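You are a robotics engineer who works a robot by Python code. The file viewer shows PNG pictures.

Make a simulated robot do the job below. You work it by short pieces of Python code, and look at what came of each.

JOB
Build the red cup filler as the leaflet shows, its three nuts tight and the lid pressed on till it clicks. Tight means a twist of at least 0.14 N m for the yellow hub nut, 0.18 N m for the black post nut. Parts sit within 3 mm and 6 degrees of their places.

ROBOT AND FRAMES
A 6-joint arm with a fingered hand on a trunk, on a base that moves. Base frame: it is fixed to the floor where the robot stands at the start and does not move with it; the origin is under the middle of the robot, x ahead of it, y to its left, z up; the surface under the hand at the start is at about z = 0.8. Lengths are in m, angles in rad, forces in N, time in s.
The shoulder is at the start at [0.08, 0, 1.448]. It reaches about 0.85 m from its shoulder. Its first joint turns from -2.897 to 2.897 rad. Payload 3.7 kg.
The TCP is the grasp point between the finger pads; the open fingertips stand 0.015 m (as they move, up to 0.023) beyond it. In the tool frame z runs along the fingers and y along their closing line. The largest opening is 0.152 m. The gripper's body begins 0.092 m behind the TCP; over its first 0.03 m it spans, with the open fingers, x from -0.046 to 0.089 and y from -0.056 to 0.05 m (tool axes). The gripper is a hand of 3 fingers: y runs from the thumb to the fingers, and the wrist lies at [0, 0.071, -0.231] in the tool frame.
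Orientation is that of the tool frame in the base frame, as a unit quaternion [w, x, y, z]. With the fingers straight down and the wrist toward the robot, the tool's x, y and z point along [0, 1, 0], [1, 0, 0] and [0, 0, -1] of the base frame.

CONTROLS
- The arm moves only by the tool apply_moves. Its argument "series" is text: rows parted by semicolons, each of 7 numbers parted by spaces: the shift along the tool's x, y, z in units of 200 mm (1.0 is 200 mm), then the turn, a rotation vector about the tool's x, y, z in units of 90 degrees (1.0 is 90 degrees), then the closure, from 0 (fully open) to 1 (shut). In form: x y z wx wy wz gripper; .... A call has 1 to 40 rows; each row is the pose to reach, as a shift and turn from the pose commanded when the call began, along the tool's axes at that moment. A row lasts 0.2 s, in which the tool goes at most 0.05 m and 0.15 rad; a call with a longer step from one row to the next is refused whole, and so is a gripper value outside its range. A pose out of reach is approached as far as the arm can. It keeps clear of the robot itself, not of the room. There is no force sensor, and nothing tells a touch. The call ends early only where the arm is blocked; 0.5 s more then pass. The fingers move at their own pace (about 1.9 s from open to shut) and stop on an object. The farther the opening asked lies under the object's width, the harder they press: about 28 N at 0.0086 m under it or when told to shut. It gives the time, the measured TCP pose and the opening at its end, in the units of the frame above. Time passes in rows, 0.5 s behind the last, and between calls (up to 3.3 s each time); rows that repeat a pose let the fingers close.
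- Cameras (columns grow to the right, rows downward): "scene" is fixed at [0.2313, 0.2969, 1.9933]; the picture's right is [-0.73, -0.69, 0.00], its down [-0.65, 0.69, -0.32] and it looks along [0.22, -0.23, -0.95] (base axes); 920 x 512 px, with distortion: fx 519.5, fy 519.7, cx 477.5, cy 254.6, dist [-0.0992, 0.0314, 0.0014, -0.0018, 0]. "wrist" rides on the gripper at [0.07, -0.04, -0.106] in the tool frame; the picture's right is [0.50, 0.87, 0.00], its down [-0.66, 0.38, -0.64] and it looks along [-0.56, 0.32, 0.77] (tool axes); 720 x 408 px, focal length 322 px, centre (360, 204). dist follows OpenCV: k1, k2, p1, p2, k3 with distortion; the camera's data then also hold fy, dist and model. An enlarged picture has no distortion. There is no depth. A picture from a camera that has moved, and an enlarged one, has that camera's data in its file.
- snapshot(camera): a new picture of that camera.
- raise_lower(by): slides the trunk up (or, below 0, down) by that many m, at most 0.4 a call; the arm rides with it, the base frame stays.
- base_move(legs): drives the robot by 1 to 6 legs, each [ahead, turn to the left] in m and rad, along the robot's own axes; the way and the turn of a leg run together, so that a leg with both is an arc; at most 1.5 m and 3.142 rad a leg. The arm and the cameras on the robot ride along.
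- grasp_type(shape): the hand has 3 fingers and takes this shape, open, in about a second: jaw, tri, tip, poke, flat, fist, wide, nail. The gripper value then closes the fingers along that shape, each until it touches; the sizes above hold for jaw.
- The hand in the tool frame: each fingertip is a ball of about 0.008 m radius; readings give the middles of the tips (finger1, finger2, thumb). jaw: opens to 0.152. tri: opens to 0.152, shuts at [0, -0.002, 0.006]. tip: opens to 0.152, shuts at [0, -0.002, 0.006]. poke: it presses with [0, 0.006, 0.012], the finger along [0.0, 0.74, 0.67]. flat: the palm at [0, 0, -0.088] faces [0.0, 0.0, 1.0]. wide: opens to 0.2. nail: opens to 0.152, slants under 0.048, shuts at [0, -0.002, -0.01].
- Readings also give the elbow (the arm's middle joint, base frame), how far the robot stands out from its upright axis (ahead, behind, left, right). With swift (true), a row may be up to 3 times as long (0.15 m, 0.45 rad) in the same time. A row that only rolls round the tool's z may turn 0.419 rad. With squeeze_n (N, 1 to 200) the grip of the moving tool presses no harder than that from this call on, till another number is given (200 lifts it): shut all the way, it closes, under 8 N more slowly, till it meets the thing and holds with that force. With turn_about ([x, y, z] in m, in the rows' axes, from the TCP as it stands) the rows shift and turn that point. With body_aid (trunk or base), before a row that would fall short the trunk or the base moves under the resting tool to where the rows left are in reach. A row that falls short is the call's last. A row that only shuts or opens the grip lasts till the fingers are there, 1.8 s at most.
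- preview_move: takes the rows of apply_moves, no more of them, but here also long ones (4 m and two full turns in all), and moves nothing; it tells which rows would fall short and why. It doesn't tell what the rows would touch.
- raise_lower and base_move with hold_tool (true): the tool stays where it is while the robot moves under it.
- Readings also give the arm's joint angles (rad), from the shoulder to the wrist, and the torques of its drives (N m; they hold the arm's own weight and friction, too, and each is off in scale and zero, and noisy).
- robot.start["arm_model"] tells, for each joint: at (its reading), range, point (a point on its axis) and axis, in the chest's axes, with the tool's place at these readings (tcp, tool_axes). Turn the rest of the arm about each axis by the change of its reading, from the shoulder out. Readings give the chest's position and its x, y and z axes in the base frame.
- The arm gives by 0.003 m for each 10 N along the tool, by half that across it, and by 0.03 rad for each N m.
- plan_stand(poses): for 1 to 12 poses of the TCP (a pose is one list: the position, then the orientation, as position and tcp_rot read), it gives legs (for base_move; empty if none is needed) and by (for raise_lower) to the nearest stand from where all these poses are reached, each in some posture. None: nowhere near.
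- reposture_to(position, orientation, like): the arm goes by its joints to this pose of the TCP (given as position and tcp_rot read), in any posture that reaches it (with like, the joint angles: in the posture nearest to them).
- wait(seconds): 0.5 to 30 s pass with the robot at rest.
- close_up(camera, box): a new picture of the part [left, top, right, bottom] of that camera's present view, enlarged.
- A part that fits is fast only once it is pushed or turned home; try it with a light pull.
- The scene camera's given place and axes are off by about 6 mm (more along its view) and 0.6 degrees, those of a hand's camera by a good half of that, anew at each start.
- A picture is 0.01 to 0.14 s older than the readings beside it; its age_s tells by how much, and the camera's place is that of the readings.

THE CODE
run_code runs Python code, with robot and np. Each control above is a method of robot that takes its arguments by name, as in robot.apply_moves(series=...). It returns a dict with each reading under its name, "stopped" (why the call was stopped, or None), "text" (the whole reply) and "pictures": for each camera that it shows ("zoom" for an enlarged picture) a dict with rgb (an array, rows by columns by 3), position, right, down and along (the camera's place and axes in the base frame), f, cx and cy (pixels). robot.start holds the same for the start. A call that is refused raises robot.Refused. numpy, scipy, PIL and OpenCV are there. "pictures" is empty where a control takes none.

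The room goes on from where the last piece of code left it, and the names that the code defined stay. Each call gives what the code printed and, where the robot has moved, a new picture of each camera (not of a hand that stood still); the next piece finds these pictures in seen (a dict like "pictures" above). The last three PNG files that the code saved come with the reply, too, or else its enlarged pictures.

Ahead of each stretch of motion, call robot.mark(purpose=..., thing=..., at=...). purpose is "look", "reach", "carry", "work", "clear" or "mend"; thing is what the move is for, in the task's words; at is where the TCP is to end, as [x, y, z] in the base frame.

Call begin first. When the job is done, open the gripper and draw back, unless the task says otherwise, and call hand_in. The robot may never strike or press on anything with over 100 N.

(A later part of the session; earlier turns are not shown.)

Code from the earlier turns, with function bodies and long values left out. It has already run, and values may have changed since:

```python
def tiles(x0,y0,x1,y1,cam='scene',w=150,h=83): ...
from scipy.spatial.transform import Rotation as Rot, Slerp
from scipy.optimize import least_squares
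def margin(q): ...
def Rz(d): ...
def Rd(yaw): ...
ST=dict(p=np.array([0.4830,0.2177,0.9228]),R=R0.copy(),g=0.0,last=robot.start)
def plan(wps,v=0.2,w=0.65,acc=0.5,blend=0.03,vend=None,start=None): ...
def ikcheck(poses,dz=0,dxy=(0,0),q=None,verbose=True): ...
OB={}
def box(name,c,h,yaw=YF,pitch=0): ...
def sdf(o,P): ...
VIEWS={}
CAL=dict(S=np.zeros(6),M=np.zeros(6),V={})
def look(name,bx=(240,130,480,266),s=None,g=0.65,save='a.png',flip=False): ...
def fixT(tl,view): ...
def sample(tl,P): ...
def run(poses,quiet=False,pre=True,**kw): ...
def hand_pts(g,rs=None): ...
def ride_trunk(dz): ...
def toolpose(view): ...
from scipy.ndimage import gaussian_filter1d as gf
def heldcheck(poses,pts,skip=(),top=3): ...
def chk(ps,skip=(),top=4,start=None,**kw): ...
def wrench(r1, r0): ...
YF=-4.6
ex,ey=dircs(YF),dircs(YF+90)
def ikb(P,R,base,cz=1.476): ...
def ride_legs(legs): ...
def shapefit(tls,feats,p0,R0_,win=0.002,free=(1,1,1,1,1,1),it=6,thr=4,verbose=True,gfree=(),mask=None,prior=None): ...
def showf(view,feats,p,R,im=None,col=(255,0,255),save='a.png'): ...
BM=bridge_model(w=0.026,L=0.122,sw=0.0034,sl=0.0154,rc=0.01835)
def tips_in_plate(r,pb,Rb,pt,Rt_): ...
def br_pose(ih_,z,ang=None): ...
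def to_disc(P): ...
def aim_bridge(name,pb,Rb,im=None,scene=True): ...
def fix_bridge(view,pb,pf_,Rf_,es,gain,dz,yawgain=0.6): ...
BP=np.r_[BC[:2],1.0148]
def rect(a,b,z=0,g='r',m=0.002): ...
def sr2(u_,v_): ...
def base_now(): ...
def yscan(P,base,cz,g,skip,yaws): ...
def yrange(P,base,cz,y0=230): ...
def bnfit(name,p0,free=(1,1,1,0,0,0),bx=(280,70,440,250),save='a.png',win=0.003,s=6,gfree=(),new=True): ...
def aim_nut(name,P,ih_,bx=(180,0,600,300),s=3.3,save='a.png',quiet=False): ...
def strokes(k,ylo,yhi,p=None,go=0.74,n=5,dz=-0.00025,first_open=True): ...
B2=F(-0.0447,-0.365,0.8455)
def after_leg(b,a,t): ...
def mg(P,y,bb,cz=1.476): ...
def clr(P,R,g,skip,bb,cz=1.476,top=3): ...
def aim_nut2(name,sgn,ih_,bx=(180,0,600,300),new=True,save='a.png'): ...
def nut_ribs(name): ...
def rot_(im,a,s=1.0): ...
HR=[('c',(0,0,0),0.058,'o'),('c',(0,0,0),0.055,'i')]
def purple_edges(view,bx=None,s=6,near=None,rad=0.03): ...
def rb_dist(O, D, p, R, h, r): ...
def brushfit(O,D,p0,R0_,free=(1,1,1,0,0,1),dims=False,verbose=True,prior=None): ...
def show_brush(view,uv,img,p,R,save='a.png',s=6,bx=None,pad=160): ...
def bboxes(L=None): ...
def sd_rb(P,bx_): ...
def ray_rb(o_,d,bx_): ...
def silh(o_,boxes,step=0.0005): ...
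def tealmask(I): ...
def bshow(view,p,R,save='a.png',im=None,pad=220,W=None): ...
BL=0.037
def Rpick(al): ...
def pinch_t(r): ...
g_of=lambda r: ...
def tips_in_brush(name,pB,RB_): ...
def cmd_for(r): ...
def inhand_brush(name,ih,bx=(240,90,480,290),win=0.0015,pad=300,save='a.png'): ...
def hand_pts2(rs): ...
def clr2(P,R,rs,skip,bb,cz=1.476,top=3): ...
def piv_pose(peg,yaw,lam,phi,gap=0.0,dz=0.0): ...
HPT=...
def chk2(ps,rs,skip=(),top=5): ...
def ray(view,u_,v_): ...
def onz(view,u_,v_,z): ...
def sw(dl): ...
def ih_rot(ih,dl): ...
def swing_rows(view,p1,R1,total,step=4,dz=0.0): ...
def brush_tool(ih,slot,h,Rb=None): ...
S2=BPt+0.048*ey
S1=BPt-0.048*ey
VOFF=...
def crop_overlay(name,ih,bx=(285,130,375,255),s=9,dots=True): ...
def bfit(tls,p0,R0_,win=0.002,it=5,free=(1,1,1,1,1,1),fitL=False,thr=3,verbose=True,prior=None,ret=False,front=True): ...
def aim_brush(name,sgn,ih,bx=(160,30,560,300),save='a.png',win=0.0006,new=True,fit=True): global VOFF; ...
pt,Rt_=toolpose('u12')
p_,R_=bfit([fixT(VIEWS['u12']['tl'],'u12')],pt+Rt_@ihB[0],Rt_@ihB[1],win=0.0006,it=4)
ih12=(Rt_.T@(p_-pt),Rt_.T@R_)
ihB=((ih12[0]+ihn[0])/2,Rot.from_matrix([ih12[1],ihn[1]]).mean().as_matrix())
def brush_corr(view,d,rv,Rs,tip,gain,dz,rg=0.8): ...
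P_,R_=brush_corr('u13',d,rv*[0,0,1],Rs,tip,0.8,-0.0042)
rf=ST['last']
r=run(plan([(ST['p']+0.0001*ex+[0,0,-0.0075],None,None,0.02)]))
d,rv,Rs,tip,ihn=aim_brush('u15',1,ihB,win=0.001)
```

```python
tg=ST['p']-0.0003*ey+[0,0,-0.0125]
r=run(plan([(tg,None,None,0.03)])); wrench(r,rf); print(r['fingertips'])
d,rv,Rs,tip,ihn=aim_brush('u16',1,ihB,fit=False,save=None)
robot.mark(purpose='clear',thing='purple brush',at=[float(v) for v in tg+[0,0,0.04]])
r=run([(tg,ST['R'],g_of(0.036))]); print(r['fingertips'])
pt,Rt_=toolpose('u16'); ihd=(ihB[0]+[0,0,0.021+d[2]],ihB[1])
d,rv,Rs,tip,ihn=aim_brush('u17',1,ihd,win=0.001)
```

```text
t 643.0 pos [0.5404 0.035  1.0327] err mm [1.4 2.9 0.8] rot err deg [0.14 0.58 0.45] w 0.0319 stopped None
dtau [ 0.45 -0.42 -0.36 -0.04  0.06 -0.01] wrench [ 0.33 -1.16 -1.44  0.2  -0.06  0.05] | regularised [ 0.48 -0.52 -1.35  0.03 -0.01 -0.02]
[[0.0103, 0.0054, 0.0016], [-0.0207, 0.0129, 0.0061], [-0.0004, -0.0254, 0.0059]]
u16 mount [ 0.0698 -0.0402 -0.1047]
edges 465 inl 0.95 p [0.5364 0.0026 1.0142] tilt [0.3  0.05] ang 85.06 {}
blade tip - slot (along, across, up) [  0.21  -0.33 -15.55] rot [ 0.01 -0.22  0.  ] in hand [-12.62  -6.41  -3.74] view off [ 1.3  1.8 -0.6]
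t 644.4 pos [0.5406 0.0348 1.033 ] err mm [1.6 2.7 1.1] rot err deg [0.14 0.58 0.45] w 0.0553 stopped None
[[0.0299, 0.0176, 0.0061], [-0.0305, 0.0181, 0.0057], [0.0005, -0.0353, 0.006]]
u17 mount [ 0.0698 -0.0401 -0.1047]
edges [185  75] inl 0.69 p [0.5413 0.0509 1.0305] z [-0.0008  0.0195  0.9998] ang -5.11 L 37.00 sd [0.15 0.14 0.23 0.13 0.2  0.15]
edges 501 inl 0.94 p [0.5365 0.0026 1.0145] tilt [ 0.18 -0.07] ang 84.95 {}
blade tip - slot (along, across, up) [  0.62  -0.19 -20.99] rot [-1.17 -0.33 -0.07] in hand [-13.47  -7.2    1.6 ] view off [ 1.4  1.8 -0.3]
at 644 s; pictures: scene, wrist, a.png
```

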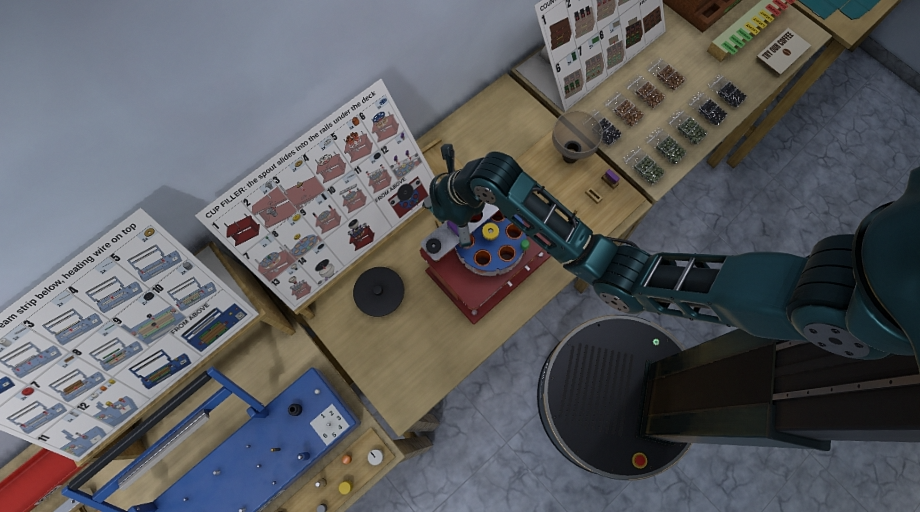

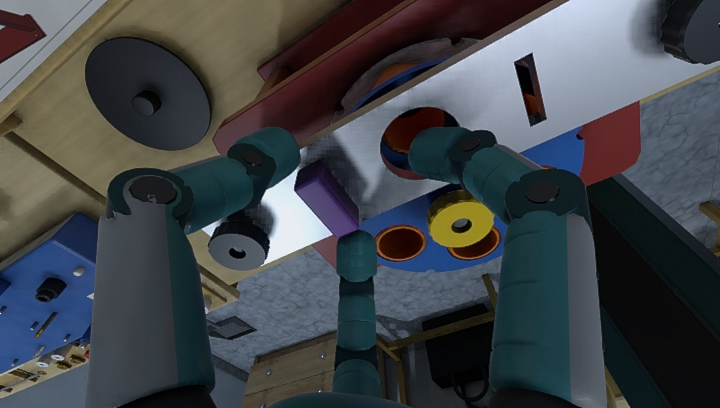

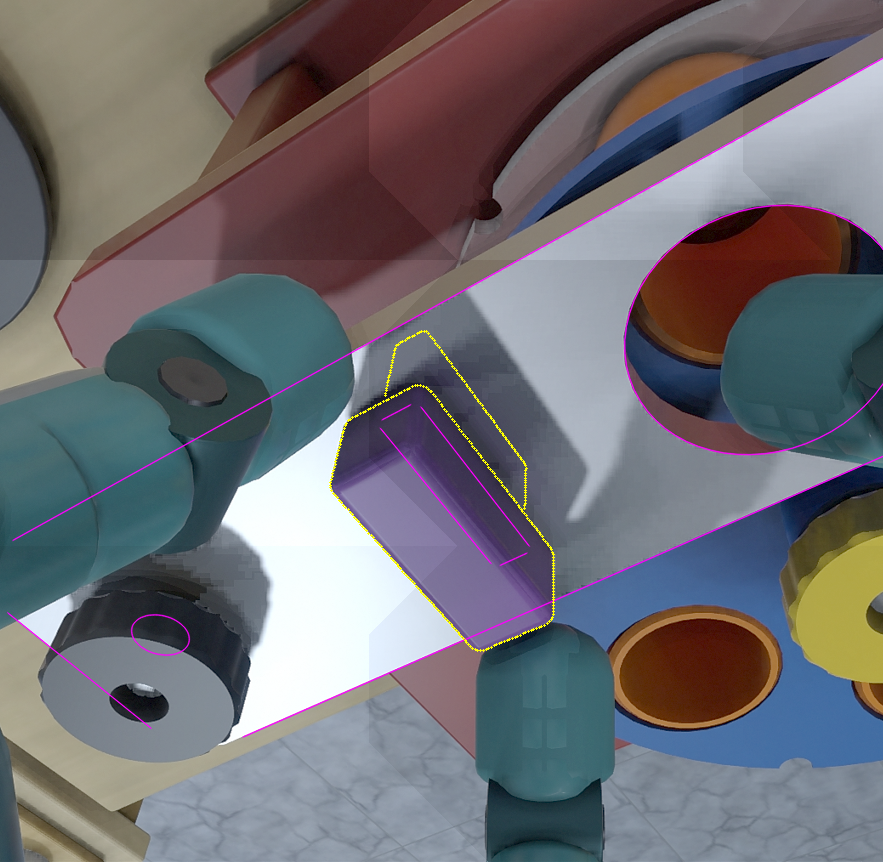

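```python
box('brL',S2+[0,0,0.008],(0.018,0.007,0.008))
tlS=tiles(540,100,690,215); tS=fixT(tlS,'S')
ph,Rh_=shapefit([tS],HR,np.array([0.530,-0.342,0.9312]),np.eye(3),win=0.0015,free=(1,1,0,0,0,0),it=6,thr=2)
pB2,RB2=bfit([tS],B2+[0.002,-0.005,0],Rz(YF),win=0.003,free=(1,1,0,0,0,1),it=5)
print('hopper shift',(ph-[0.5299,-0.3406,0.9312])*1000)
b=base_now()
def Rend(yaw,lam):
    return Rot.from_rotvec(-np.radians(lam)*ex).as_matrix()@Rd(yaw)
PT3=np.array([0,0.0125,0.0055])
B2n=B2+[0.001,-0.004,0]
for lam in (0,10,15,20):
    R=Rend(265.4,lam); P=B2n+[0,0,-0.008]-R@PT3
    print(lam,R[:,2].round(2))
    for cz in (1.476,1.43,1.38): print('   ',cz,clr2(P,R,(0.036,0.036,0.036),('br2',),b,cz))
    for h in (0.0035,0.03,0.055):
        P=S1+[0,0,0.008+h]-R@PT3; print('      slot',h,clr2(P,R,(0.036,0.036,0.036) if h<0.01 else (0.026,0.026,0.012),(),b))
```

```text
edges 357 inl 0.98 p [ 0.5303 -0.3438  0.9312] tilt [0. 0.] ang 0.00 {}
edges [211  85] inl 0.83 p [ 0.4133 -0.3591  0.8455] z [0. 0. 1.] ang -4.08 L 37.00 sd [0.05 0.02 0.11]
hopper shift [ 0.4441 -3.1624  0.    ]
0 [ 0.  0. -1.]
    1.476 e 43.2 mg 0.37 [(7, 'hopper:f0.2'), (10, 'bh1:f2.0'), (11, 'bh2:f1.0')]
    1.43 e 12.4 mg 0.30 [(7, 'hopper:f0.2'), (10, 'bh1:f2.0'), (11, 'bh2:f1.0')]
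    1.38 e 0.0 mg 0.14 [(7, 'hopper:f0.2'), (10, 'bh1:f2.0'), (11, 'bh2:f1.0')]
      slot 0.0035 e 0.0 mg 0.19 [(3, 'bridgeP:f2.0'), (24, 'ynut:f2.0'), (25, 'wdisc:f1.0')]
      slot 0.03 e 0.0 mg 0.13 [(30, 'bridgeP:f0.0'), (42, 'ynut:f1.0'), (43, 'bnR:f0.0')]
      slot 0.055 e 0.0 mg 0.07 [(55, 'bridgeP:f0.0'), (59, 'bnR:f0.0'), (60, 'ynut:f1.0')]
10 [-0.01 -0.17 -0.98]
    1.476 e 19.2 mg 0.37 [(-1, 'hopper:cam'), (3, 'bh1:f2.0'), (8, 'hcone1:f0.2')]
    1.43 e 0.0 mg 0.37 [(-1, 'hopper:cam'), (3, 'bh1:f2.0'), (8, 'hcone1:f0.2')]
    1.38 e 0.0 mg 0.14 [(-1, 'hopper:cam'), (3, 'bh1:f2.0'), (8, 'hcone1:f0.2')]
      slot 0.0035 e 0.0 mg 0.19 [(-6, 'bridgeP:f2.0'), (16, 'wdisc:f2.0'), (17, 'brL:f2.1')]
      slot 0.03 e 0.0 mg 0.12 [(29, 'bridgeP:f2.0'), (40, 'ynut:f2.0'), (43, 'bnR:f0.0')]
      slot 0.055 e 0.0 mg 0.05 [(54, 'bridgeP:f2.0'), (59, 'bnR:f0.0'), (59, 'ynut:f2.0')]
15 [-0.02 -0.26 -0.97]
    1.476 e 5.7 mg 0.53 [(-4, 'hopper:cam'), (1, 'bh1:f2.0'), (5, 'hcone1:f0.2')]
    1.43 e 0.0 mg 0.38 [(-4, 'hopper:cam'), (1, 'bh1:f2.0'), (5, 'hcone1:f0.2')]
    1.38 e 0.0 mg 0.16 [(-4, 'hopper:cam'), (1, 'bh1:f2.0'), (5, 'hcone1:f0.2')]
      slot 0.0035 e 0.0 mg 0.19 [(-10, 'bridgeP:f2.0'), (12, 'brL:f2.1'), (12, 'wdisc:f2.0')]
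      slot 0.03 e 0.0 mg 0.12 [(27, 'bridgeP:f2.0'), (38, 'ynut:f2.0'), (42, 'brL:f2.1')]
      slot 0.055 e 0.0 mg 0.05 [(52, 'bridgeP:f2.0'), (57, 'ynut:f2.0'), (59, 'bnR:f0.0')]
20 [-0.03 -0.34 -0.94]
    1.476 e 0.0 mg 0.39 [(-3, 'hopper:f0.2'), (-2, 'bh1:f2.0'), (3, 'hcone1:f0.2')]
    1.43 e 0.0 mg 0.40 [(-3, 'hopper:f0.2'), (-2, 'bh1:f2.0'), (3, 'hcone1:f0.2')]
    1.38 e 0.0 mg 0.19 [(-3, 'hopper:f0.2'), (-2, 'bh1:f2.0'), (3, 'hcone1:f0.2')]
      slot 0.0035 e 0.0 mg 0.20 [(-11, 'bridgeP:f2.0'), (7, 'brL:f2.1'), (8, 'wdisc:f2.0')]
      slot 0.03 e 0.0 mg 0.12 [(25, 'bridgeP:f2.0'), (36, 'ynut:f2.0'), (37, 'brL:f2.1')]
      slot 0.055 e 0.0 mg 0.05 [(50, 'bridgeP:f2.0'), (55, 'ynut:f2.0'), (58, 'brL:f2.1')]
at 644 s; pictures: 3813_zoom.png, 3814_zoom.png
```

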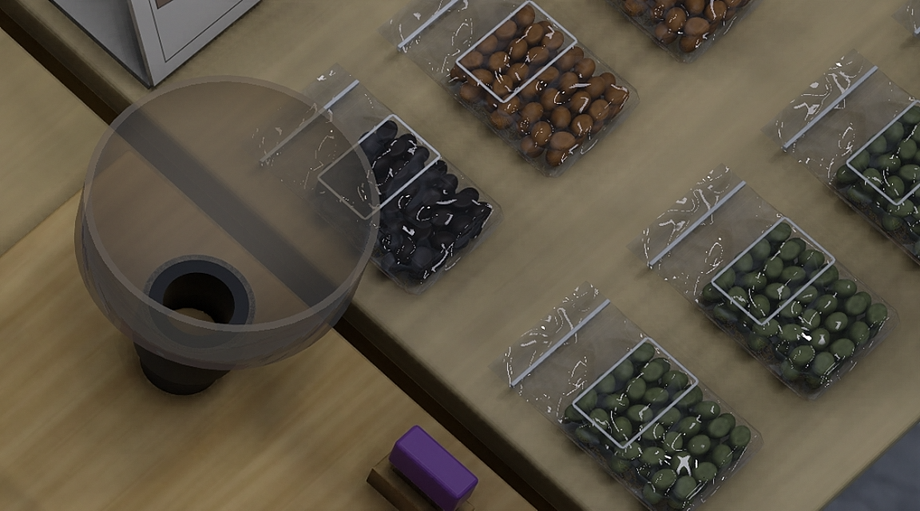

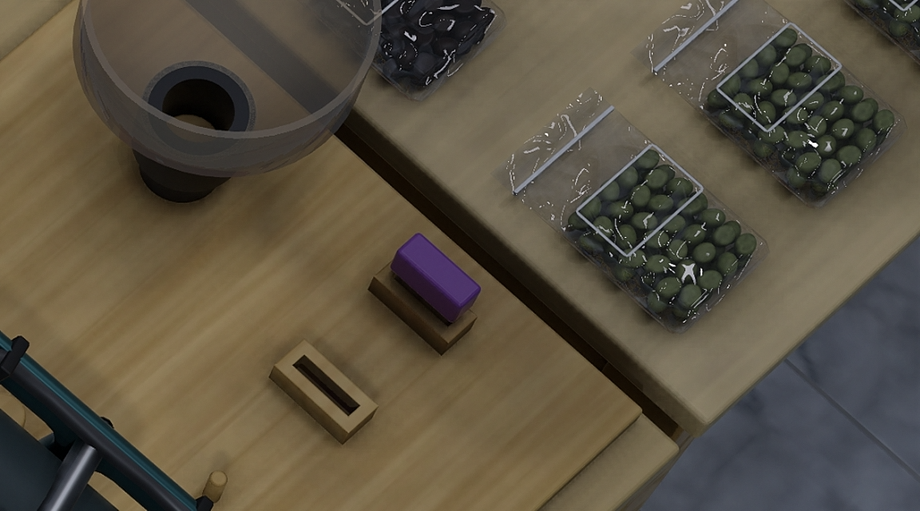

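```python
for n in ('hopper','hcone1','hcone2','hneck'):
    OB[n][1][:2]=[0.5295,-0.3420]
for n in ('br2','bh2','bh1','peg1','peg2'):
    OB[n][1][1]-=0.004
for ly in (0,3,5):
  R=Rot.from_rotvec(-np.radians(ly)*ey).as_matrix()@Rd(265.9)
  for cz in (1.41,1.40,1.39):
    out=[]
    for h in (0,0.028,0.05):
        P=B2n+[0,0,-0.008+h]-R@PT3; q,e=ikb(P,R,b,cz); out.append('e%.0f m%.2f q3 %.2f'%(e*1000,margin(q),q[3]))
    print(ly,cz,out)
  print('   ',clr2(B2n+[0,0,-0.008]-R@PT3,R,(0.036,)*3,('br2',),b,1.39,top=4), clr2(B2n+[0,0,0.02]-R@PT3,R,(0.036,)*3,('br2',),b,1.39,top=2))
```

```text
0 1.41 ['e0 m0.21 q3 0.25', 'e0 m0.15 q3 0.69', 'e0 m0.05 q3 0.83']
0 1.4 ['e0 m0.26 q3 0.51', 'e0 m0.10 q3 0.76', 'e0 m0.01 q3 0.88']
0 1.39 ['e0 m0.19 q3 0.62', 'e0 m0.06 q3 0.82', 'e0 m-0.03 q3 0.93']
    e 0.0 mg 0.19 [(6, 'hopper:f0.2'), (9, 'bh1:f2.0'), (11, 'bh2:f1.0'), (12, 'hcone1:f0.2')] e 0.0 mg 0.06 [(5, 'hopper:f0.2'), (16, 'hcone1:f0.1')]
3 1.41 ['e0 m0.27 q3 0.56', 'e0 m0.13 q3 0.79', 'e0 m0.04 q3 0.92']
3 1.4 ['e0 m0.21 q3 0.66', 'e0 m0.08 q3 0.85', 'e0 m0.00 q3 0.96']
3 1.39 ['e0 m0.16 q3 0.74', 'e0 m0.05 q3 0.91', 'e0 m-0.03 q3 1.01']
    e 0.0 mg 0.16 [(8, 'hopper:f0.2'), (9, 'bh1:f2.0'), (10, 'bh2:f1.0'), (14, 'hcone1:f0.2')] e 0.0 mg 0.05 [(7, 'hopper:f0.2'), (18, 'hcone1:f0.1')]
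5 1.41 ['e0 m0.25 q3 0.65', 'e0 m0.12 q3 0.85', 'e0 m0.04 q3 0.97']
5 1.4 ['e0 m0.20 q3 0.73', 'e0 m0.08 q3 0.91', 'e0 m0.00 q3 1.01']
5 1.39 ['e0 m0.15 q3 0.80', 'e0 m0.04 q3 0.96', 'e0 m-0.03 q3 1.05']
    e 0.0 mg 0.15 [(9, 'bh1:f2.0'), (9, 'bh2:f1.0'), (9, 'hopper:f0.2'), (16, 'hcone1:f0.2')] e 0.0 mg 0.04 [(9, 'hopper:f0.2'), (19, 'hcone1:f0.1')]
at 644 s; pictures: none, as the robot has not moved
```

```python
R2=Rot.from_rotvec(-np.radians(3)*ey).as_matrix()@Rd(265.9)
P2=B2n+[0,0,-0.008]-R2@PT3+[-0.0025,-0.002,0]
GO=g_of(0.036); p=ST['p'].copy()
way=plan([(p+[0,0,0.035],None,GO,0.1),(np.array([0.47,-0.12,1.075]),Rd(222),GO),(np.array([0.405,-0.29,1.02]),Rd(240),GO),(P2+[-0.002,0,0.096],R2,GO,0.15)],v=0.25,blend=0.04)
chk(way,top=5); qs,_=ikcheck(way); print(len(way),[round(margin(q),2) for q in qs])
```

```text
rows 51 ik err 0.0000 margin 0.01 end q [ 1.32  0.66  0.82  0.57 -1.9   0.9 ] max dq 0.06
clear: brL 3mm(f1.0,row 0), bridgeP 7mm(f1.0,row 0), hopper 23mm(f0.0,row 50), ynut 27mm(f0.0,row 0), wdisc 29mm(f1.0,row 0)
rows 17 ik err 0.0000 margin 0.01 end q [ 1.32  0.66  0.82  0.57 -1.9   0.9 ] max dq 0.18
17 [np.float64(0.11), np.float64(0.11), np.float64(0.18), np.float64(0.33), np.float64(0.33), np.float64(0.24), np.float64(0.17), np.float64(0.11), np.float64(0.05), np.float64(0.02), np.float64(0.01), np.float64(0.01), np.float64(0.02), np.float64(0.03), np.float64(0.06), np.float64(0.09), np.float64(0.11)]
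at 644 s; pictures: none, as the robot has not moved
```

```python
way=plan([(p+[0,0,0.035],None,GO,0.1),(np.array([0.47,-0.12,1.07]),Rd(212),GO),(np.array([0.405,-0.29,1.01]),Rd(226),GO),(P2+[-0.002,0,0.096],R2,GO,0.15)],v=0.25,blend=0.04)
chk(way,top=5); qs,_=ikcheck(way); m_=min(margin(q) for q in qs); print(len(way))
if m_>0.06:
    robot.mark(purpose='reach',thing='second purple brush',at=[float(v) for v in P2])
    run(way)
    ride_trunk(-0.066)
    look('v0',(220,40,500,280),s=5,g=0.6,save=None); CAL['V']['v0']=np.zeros(6); tw=fixT(VIEWS['v0']['tl'],'v0')
    p1,R1=bfit([tw],B2n,Rz(-4.1),win=0.004,free=(1,1,1,0,0,0),it=5); p1,R1=bfit([tw],p1,R1,win=0.001,free=(1,1,1,0,0,1),it=4)
    bshow('v0',p1,R1,pad=600); T=tips_in_brush('v0',p1,R1)
```

```text
rows 60 ik err 0.0000 margin 0.08 end q [ 1.32  0.66  0.82  0.57 -1.9   0.9 ] max dq 0.06
clear: brL 3mm(f1.0,row 0), bridgeP 7mm(f1.0,row 0), hopper 23mm(f0.0,row 59), bnR 25mm(f2.0,row 16), ynut 27mm(f0.0,row 0)
rows 20 ik err 0.0000 margin 0.08 end q [ 1.32  0.66  0.82  0.57 -1.9   0.9 ] max dq 0.17
20
t 648.8 pos [ 0.4124 -0.3465  0.9387] err mm [ 3.   1.8 -0.3] rot err deg [0.03 0.59 0.43] w 0.0555 stopped None
t 650.2 pos [ 0.4131 -0.3452  0.8742] err mm [3.7 3.1 1.2] rot err deg [0.03 0.59 0.32] w 0.0555 stopped None
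chest [-0.022  -0.1059  1.4104]
v0 mount [ 0.0692 -0.0412 -0.1036]
edges [205  67] inl 0.86 p [ 0.4122 -0.3579  0.845 ] z [0. 0. 1.] ang -4.10 L 37.00 sd [0.09 0.06 0.15]
edges [205  71] inl 0.84 p [ 0.4122 -0.3579  0.845 ] z [0. 0. 1.] ang -4.06 L 37.00 sd [0.09 0.06 0.16 0.09]
tips in brush frame (mm)
 [[ 30.2  -4.4  23. ]
 [-31.5  -4.5  20.6]
 [ -0.7  49.   21.6]] z [0.868  0.8656 0.8666]
at 650 s; pictures: scene, wrist, a.png
```

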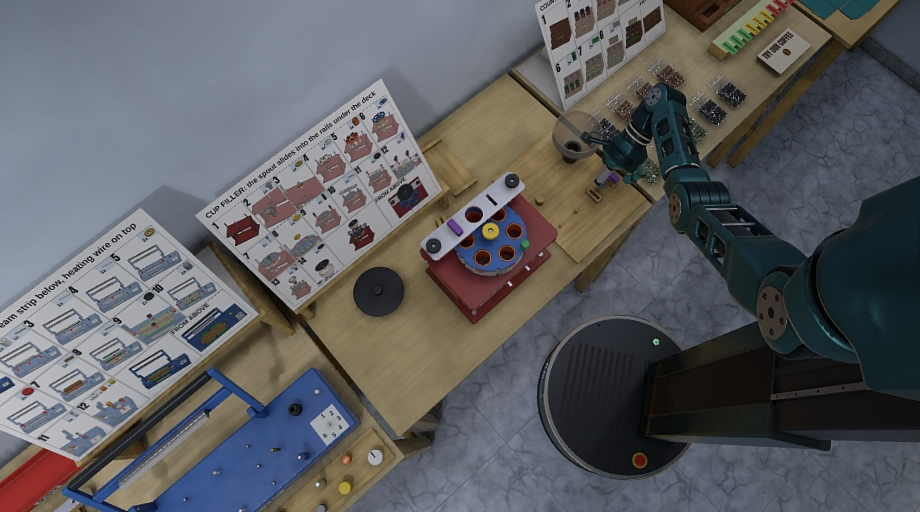

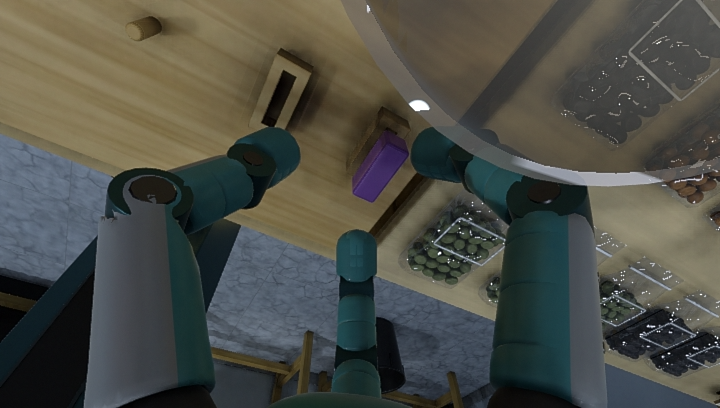

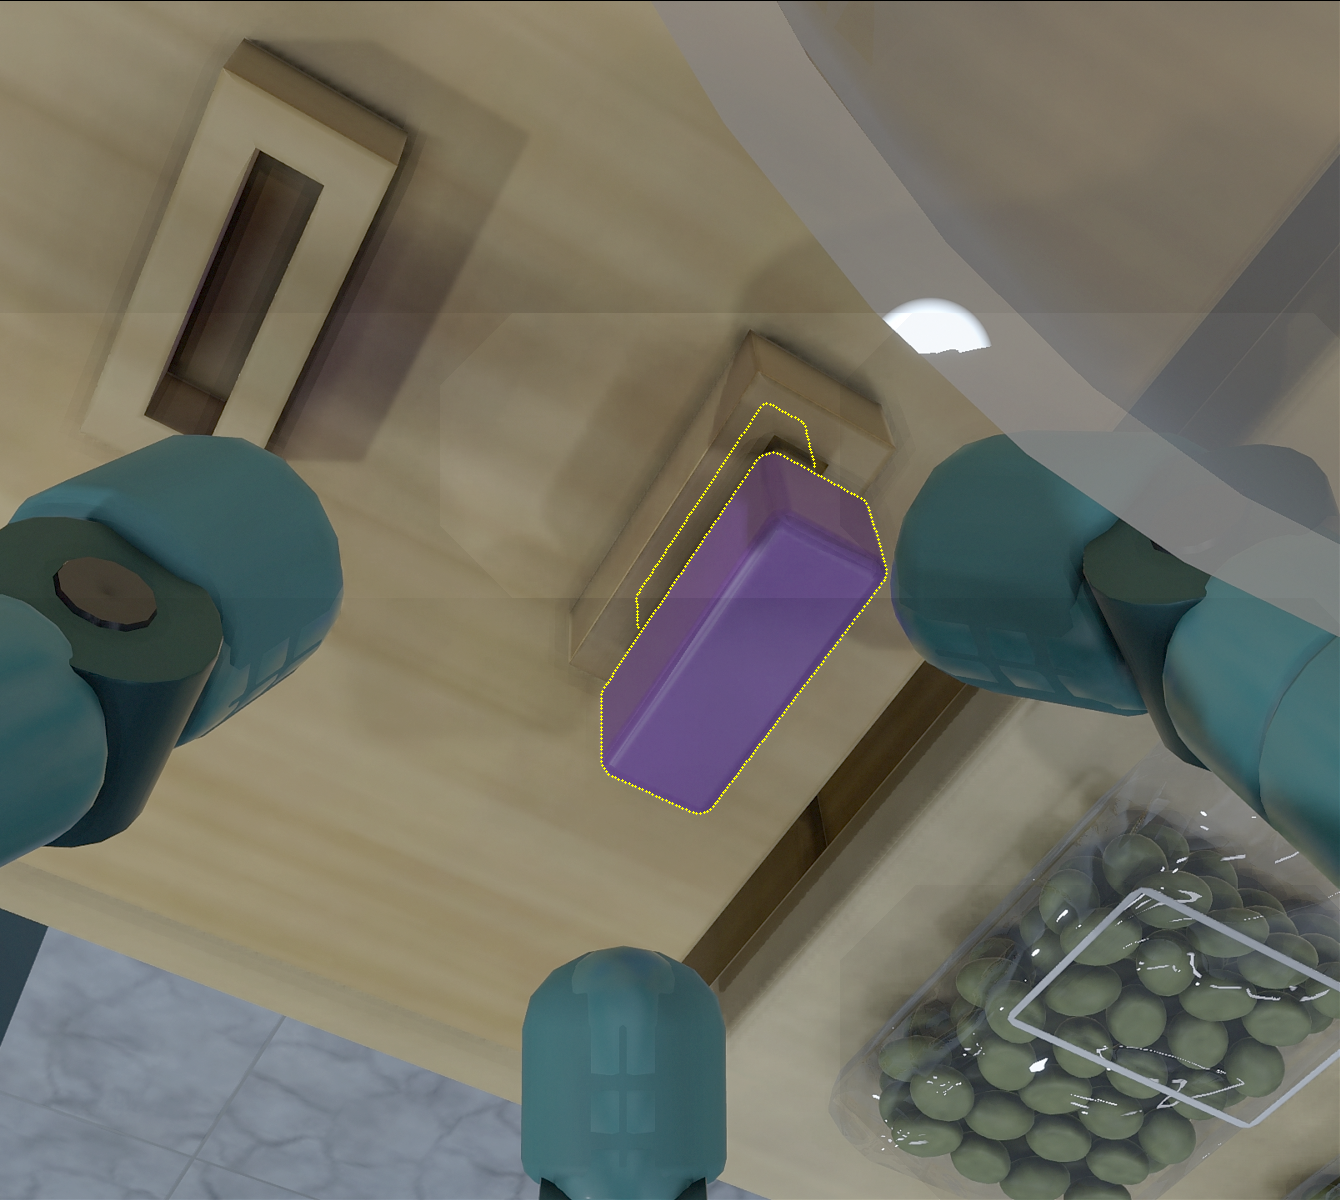

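```python
look('v0b',(330,0,720,200),s=3,g=0.6,save=None); CAL['V']['v0b']=np.zeros(6)
phv,_=shapefit([fixT(VIEWS['v0b']['tl'],'v0b')],HR,np.array([0.5295,-0.342,0.933]),np.eye(3),win=0.002,free=(1,1,0,0,0,0),it=6,thr=2)
phv2,_=shapefit([fixT(VIEWS['v0b']['tl'],'v0b')],HR,phv,np.eye(3),win=0.001,free=(1,1,1,0,0,0),it=6,thr=2)
showf('v0b',HR,phv2,np.eye(3),save='b.png')
pt,Rt_=toolpose('v0'); mv=0.00065*ex+0.0012*ey+[0,0,-0.0293]
for n in ('hopper','hcone1','hcone2','hneck'): OB[n][1][:2]=phv2[:2]
print(clr2(pt+mv,Rt_,(0.036,)*3,('br2',),base_now(),1.41,top=4))
pts,rad,nm=hand_pts(0.63); PP=pts@Rt_.T+pt+mv; dcam=min(sdf(OB['hopper'],PP[i:i+1])[0]-rad[i] for i in range(len(nm)) if nm[i]=='cam'); print('cam',dcam)
```

```text
v0b mount [ 0.0692 -0.0412 -0.1036]
edges 82 inl 0.99 p [ 0.5289 -0.3415  0.933 ] tilt [0. 0.] ang 0.00 {}
edges 80 inl 0.99 p [ 0.529  -0.3413  0.9333] tilt [0. 0.] ang 0.00 {}
e 0.0 mg 0.25 [(7, 'hopper:f0.2'), (9, 'bh1:f2.0'), (11, 'bh2:f1.0'), (13, 'hcone1:f0.2')]
cam 0.014468623792726856
at 650 s; pictures: b.png
```

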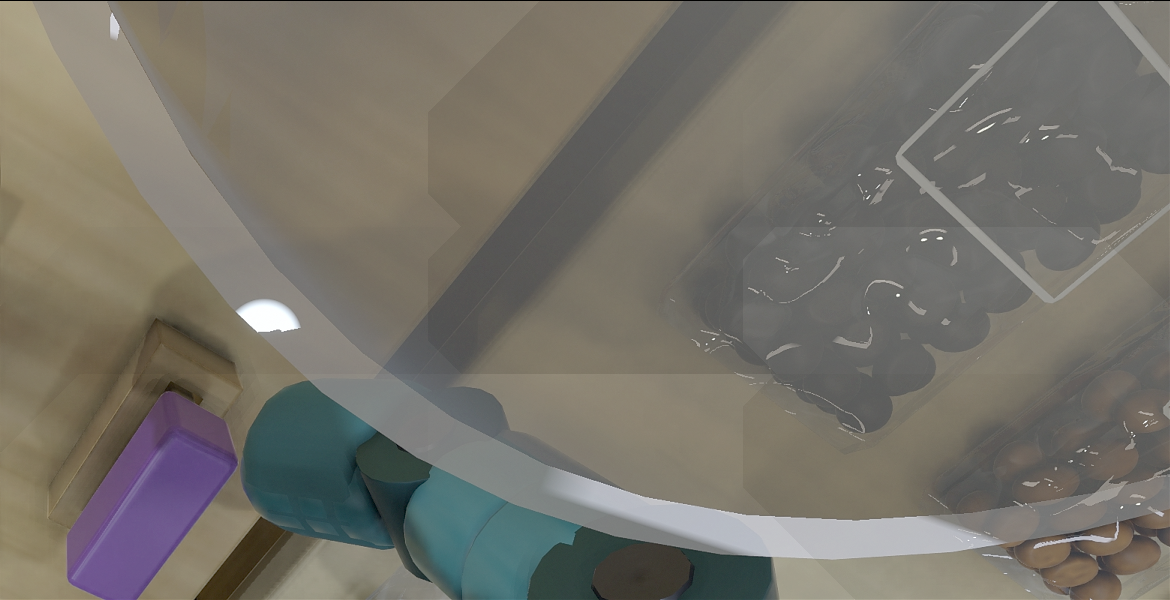

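```python
tg=ST['p']+mv
rows=plan([(tg,None,GO,0.07)])+[(tg,ST['R'],0.85)]
r=run(rows,squeeze_n=8); print(r['fingertips'])
look('v1',(240,90,480,290),s=5.5,g=0.55,save=None); CAL['V']['v1']=np.zeros(6); tw=fixT(VIEWS['v1']['tl'],'v1')
p1,R1=bfit([tw],p1,R1,win=0.002,free=(1,1,1,0,0,0),it=4); p1,R1=bfit([tw],p1,R1,win=0.0008,it=4)
bshow('v1',p1,R1,pad=400); T=tips_in_brush('v1',p1,R1)
```

```text
t 656.2 pos [ 0.4145 -0.3439  0.8437] err mm [4.4 3.3 0. ] rot err deg [0.03 0.59 0.32] w 0.0382 stopped None
[[0.0237, 0.0142, 0.0062], [-0.0229, 0.0142, 0.0061], [-0.001, -0.0215, 0.0039]]
v1 mount [ 0.0684 -0.041  -0.1045]
edges [173  70] inl 0.66 p [ 0.4123 -0.3563  0.8471] z [0. 0. 1.] ang -4.06 L 37.00 sd [0.18 0.12 0.23]
edges [182  70] inl 0.84 p [ 0.4094 -0.3588  0.8429] z [-0.0002 -0.0338  0.9994] ang -4.27 L 37.00 sd [0.2  0.11 0.26 0.1  0.38 0.2 ]
tips in brush frame (mm)
 [[ 25.7   1.9  -5.2]
 [-20.8   1.4  -7.1]
 [  0.7  37.4  -5.1]] z [0.8377 0.836  0.8391]
at 659 s; pictures: scene, wrist, a.png
```

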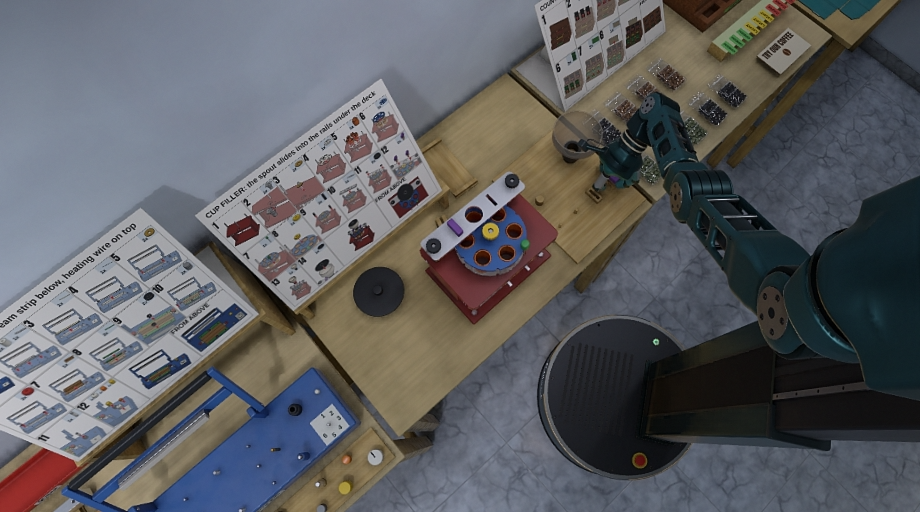

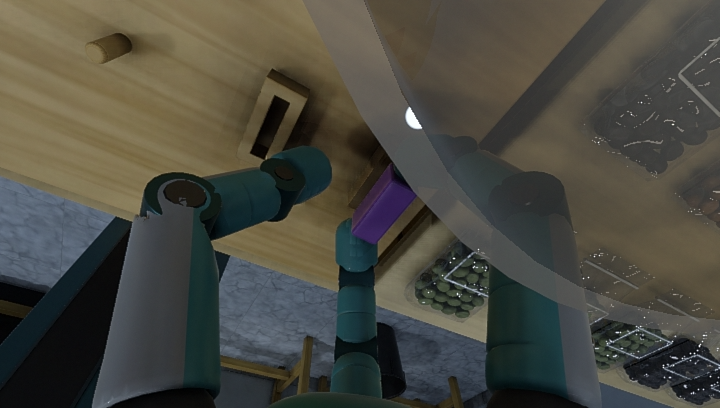

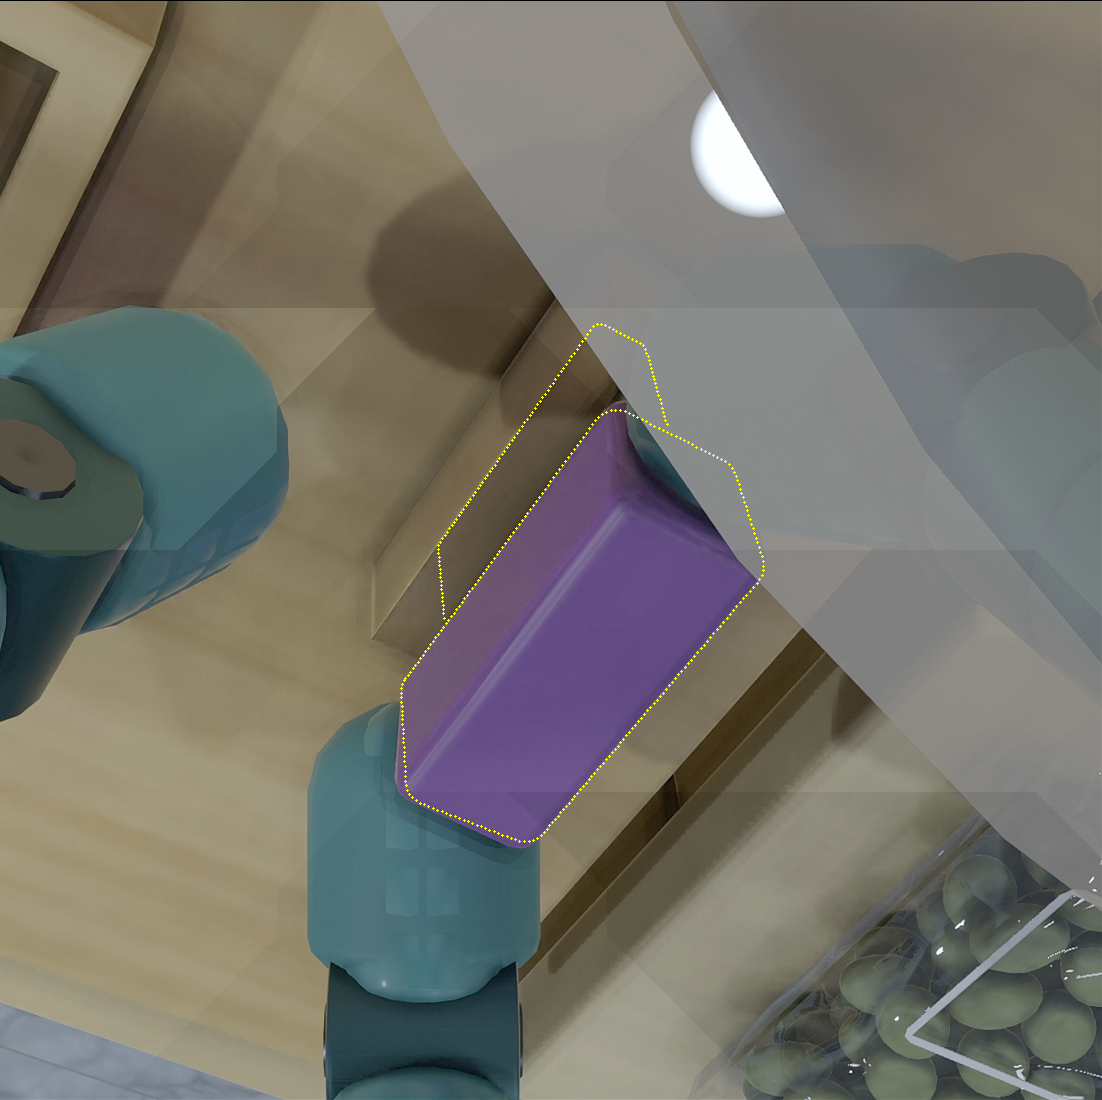

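```python
robot.mark(purpose='carry',thing='second purple brush',at=[float(v) for v in S1+[0,0.013,0.017]])
pt,Rt_=toolpose('v1'); T=np.array(ST['last']['fingertips'])@Rt_.T+pt
pg=(T[0]+T[1])/2-0.0013*ey; pg[2]=0.8448; ih2=(Rt_.T@(pg-pt),Rt_.T@Rz(-4.1))
p=ST['p'].copy()
r=run(plan([(p+[0,0,0.014],None,None,0.03),(p+[-0.002,0,0.029],None,None,0.06)],blend=0.003)); print(r['fingertips'])
p1,R1,ih2=inhand_brush('v2',ih2,win=0.0015,pad=350)
```

```text
t 661.0 pos [ 0.4109 -0.3436  0.8728] err mm [2.8 3.6 0.1] rot err deg [0.03 0.59 0.32] w 0.0382 stopped None
[[0.0237, 0.0142, 0.0062], [-0.0236, 0.0127, 0.0066], [-0.001, -0.0215, 0.0039]]
v2 mount [ 0.0693 -0.0411 -0.1036]
edges [164  60] inl 0.81 p [ 0.4078 -0.3574  0.8729] z [-0.0137 -0.0064  0.9999] ang -4.01 L 37.00 sd [0.24 0.12 0.29 0.12 0.37 0.19]
tips in brush frame (mm)
 [[ 24.7   0.8  -7.3]
 [-22.6   2.2  -9. ]
 [ -0.2  36.4  -5.9]] z [0.8659 0.8636 0.8673]
in hand [-0.76 14.97 -1.79] blade below tool plane 91.5
at 664 s; pictures: scene, wrist, a.png
```

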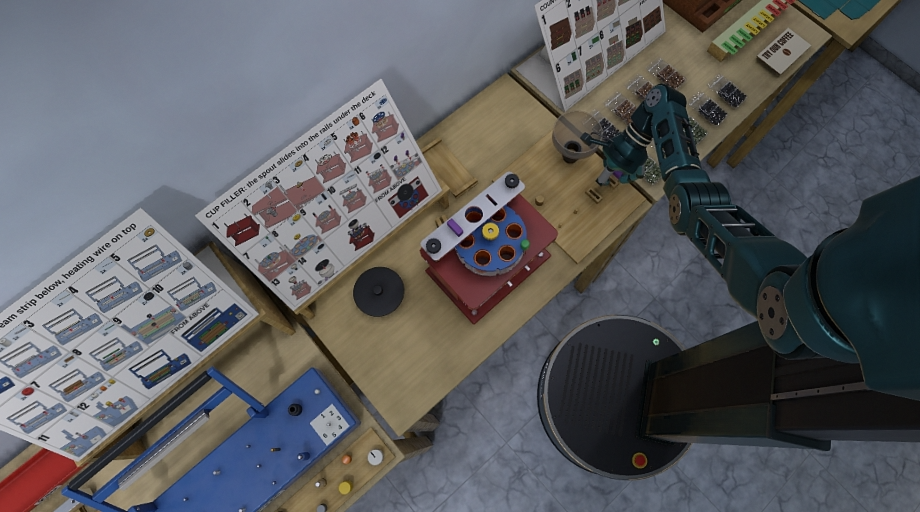

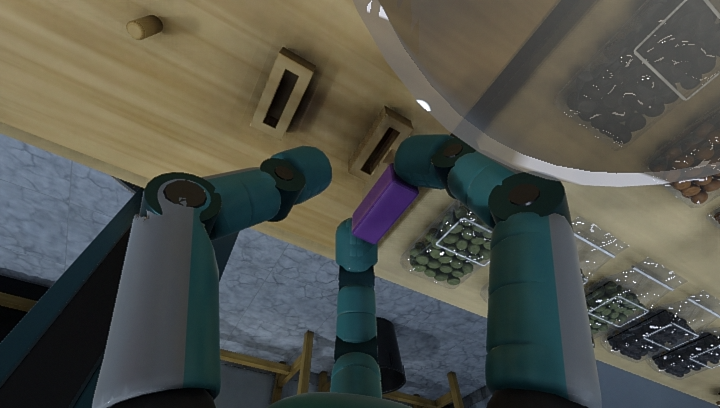

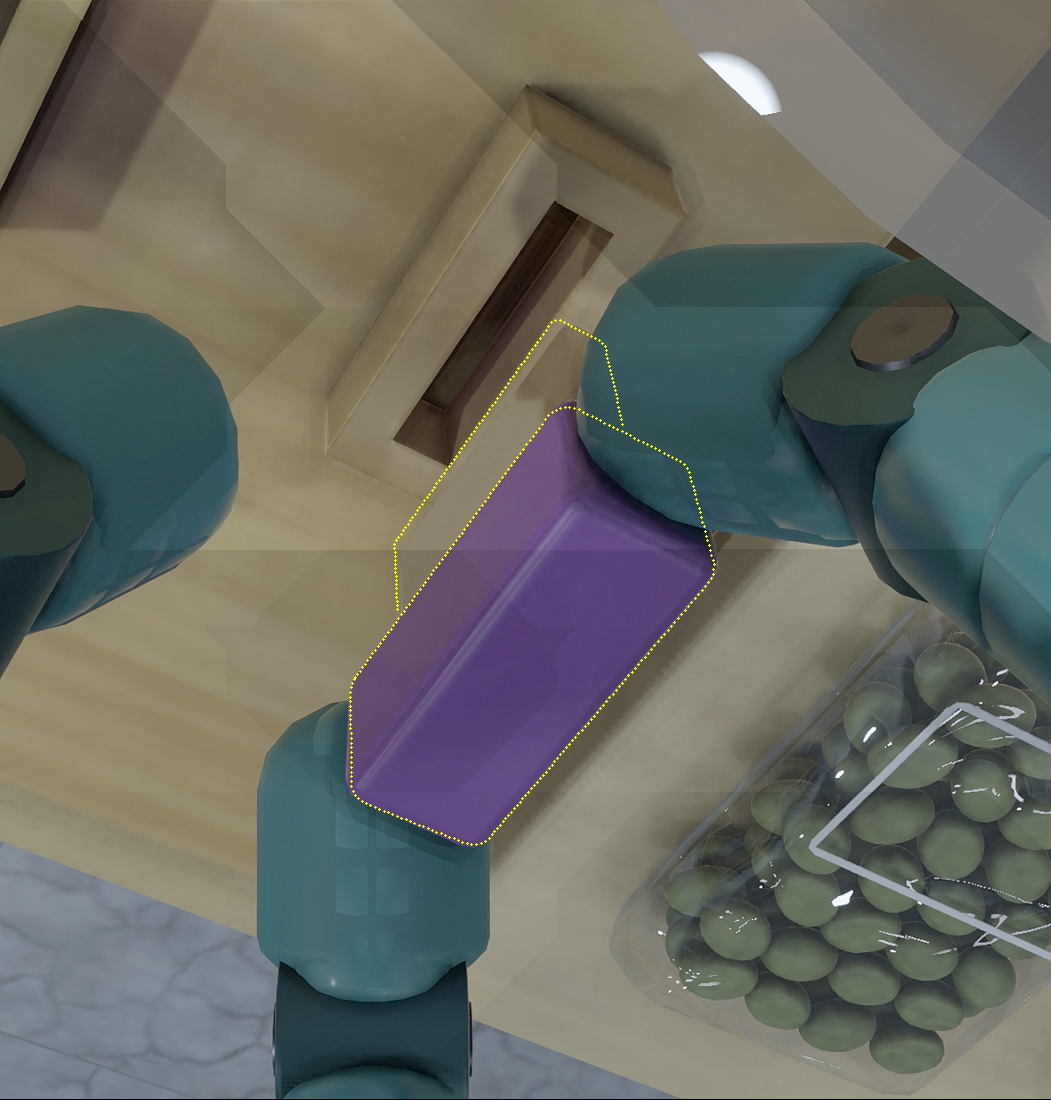

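```python
ride_trunk(0.066)
Ph,Rh=brush_tool(ih2,S1,0.007); Ph=Ph+[-0.0015,-0.0015,0.001]
Rh=Rot.from_rotvec(np.radians([-0.1,-0.5,-0.6])).as_matrix()@Rh
p=ST['p'].copy()
way=plan([(np.array([0.41,-0.30,0.975]),Rz(-16)@Rh,None),(np.array([0.44,-0.20,1.06]),Rz(-24)@Rh,None),(np.array([0.50,-0.085,1.08]),Rz(-12)@Rh,None),(Ph+[-0.003,-0.006,0.016],Rh,None),(Ph,Rh,None,0.06)],v=0.2,blend=0.04)
RS=(0.027,0.027,0.02)
c_=chk2(way,RS); heldcheck(way,HPT@ih2[1].T+ih2[0],skip=('br2',),top=4); qs,_=ikcheck(way); print(len(way),[round(float(margin(q)),2) for q in qs])
if c_>0.008 and min(margin(q) for q in qs)>0.04:
    OB.pop('br2'); run(way); print(ST['last']['fingertips'])
    VOFF=np.array([0.001,0.002,0]); d,rv,Rs,tip,ihn=aim_brush('v3',-1,ih2,win=0.0012)
```

```text
t 667.5 pos [ 0.4115 -0.3431  0.9386] err mm [ 3.4  4.1 -0.2] rot err deg [0.03 0.59 0.32] w 0.0382 stopped None
chest [-0.0226 -0.1055  1.4766]
clear: hopper 27mm(f0.1,0), bridgeP 29mm(f1.0,41), bnR 35mm(f0.0,28), ynut 38mm(f2.0,41), postR 40mm(f0.0,30)
held: bridgeP 8mm(row 13), bnR 14mm(row 10), postR 21mm(row 10), wdisc 30mm(row 13)
rows 14 ik err 0.0000 margin 0.03 end q [ 0.61  0.59  1.41  0.73 -1.86  1.83] max dq 0.22
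14 [0.08, 0.06, 0.07, 0.05, 0.04, 0.03, 0.04, 0.05, 0.06, 0.08, 0.09, 0.09, 0.12, 0.14]
at 668 s; pictures: scene, wrist
```

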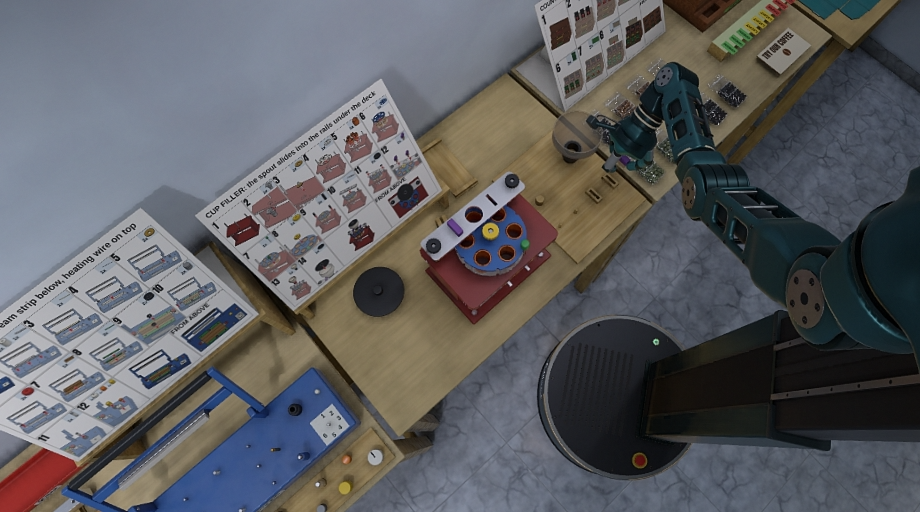

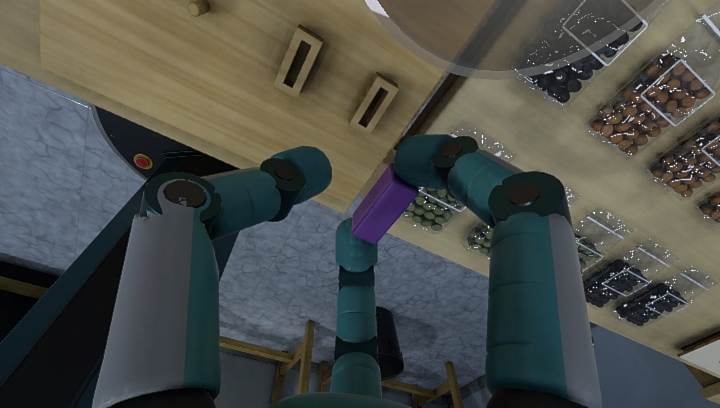

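```python
way=plan([(np.array([0.425,-0.295,0.98]),Rz(-18)@Rh,None),(np.array([0.465,-0.20,1.06]),Rz(-27)@Rh,None),(np.array([0.51,-0.09,1.08]),Rz(-13)@Rh,None),(Ph+[-0.003,-0.006,0.016],Rh,None),(Ph,Rh,None,0.06)],v=0.2,blend=0.04)
c_=chk2(way,RS); heldcheck(way,HPT@ih2[1].T+ih2[0],skip=('br2',),top=4); qs,_=ikcheck(way); print(len(way),[round(float(margin(q)),2) for q in qs])
if c_>0.008 and min(margin(q) for q in qs)>0.04:
    OB.pop('br2'); run(way); print(ST['last']['fingertips'])
    VOFF=np.array([0.001,0.002,0]); d,rv,Rs,tip,ihn=aim_brush('v3',-1,ih2,win=0.0012)
```

```text
clear: hopper 27mm(f0.1,0), bridgeP 29mm(f1.0,41), bnR 33mm(f2.0,25), ynut 38mm(f2.0,41), postR 40mm(f0.0,28)
held: bridgeP 8mm(row 13), bnR 13mm(row 9), postR 18mm(row 9), wdisc 30mm(row 13)
rows 14 ik err 0.0000 margin 0.08 end q [ 0.61  0.59  1.41  0.73 -1.86  1.83] max dq 0.22
14 [0.09, 0.08, 0.09, 0.1, 0.1, 0.1, 0.1, 0.1, 0.1, 0.1, 0.1, 0.1, 0.12, 0.14]
t 672.9 pos [ 0.5336 -0.0317  1.0543] err mm [ 2.3  2.4 -3.6] rot err deg [-0.06  0.69  0.36] w 0.0382 stopped None
[[0.0237, 0.0142, 0.0062], [-0.0236, 0.0127, 0.0066], [-0.001, -0.0215, 0.0039]]
v3 mount [ 0.0698 -0.0411 -0.1052]
edges [136  64] inl 0.99 p [ 0.5323 -0.0444  1.0577] z [0.0206 0.0448 0.9988] ang -5.55 L 37.00 sd [0.14 0.07 0.18 0.08 0.19 0.12]
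edges 467 inl 0.97 p [0.5368 0.0023 1.0138] tilt [ 0.14 -0.24] ang 84.79 {}
blade tip - slot (along, across, up) [-0.84 -0.69  7.13] rot [-2.9   0.78 -0.32] in hand [ 0.66 13.94 -3.53] view off [ 1.7  1.5 -1. ]
at 676 s; pictures: scene, wrist, a.png
```

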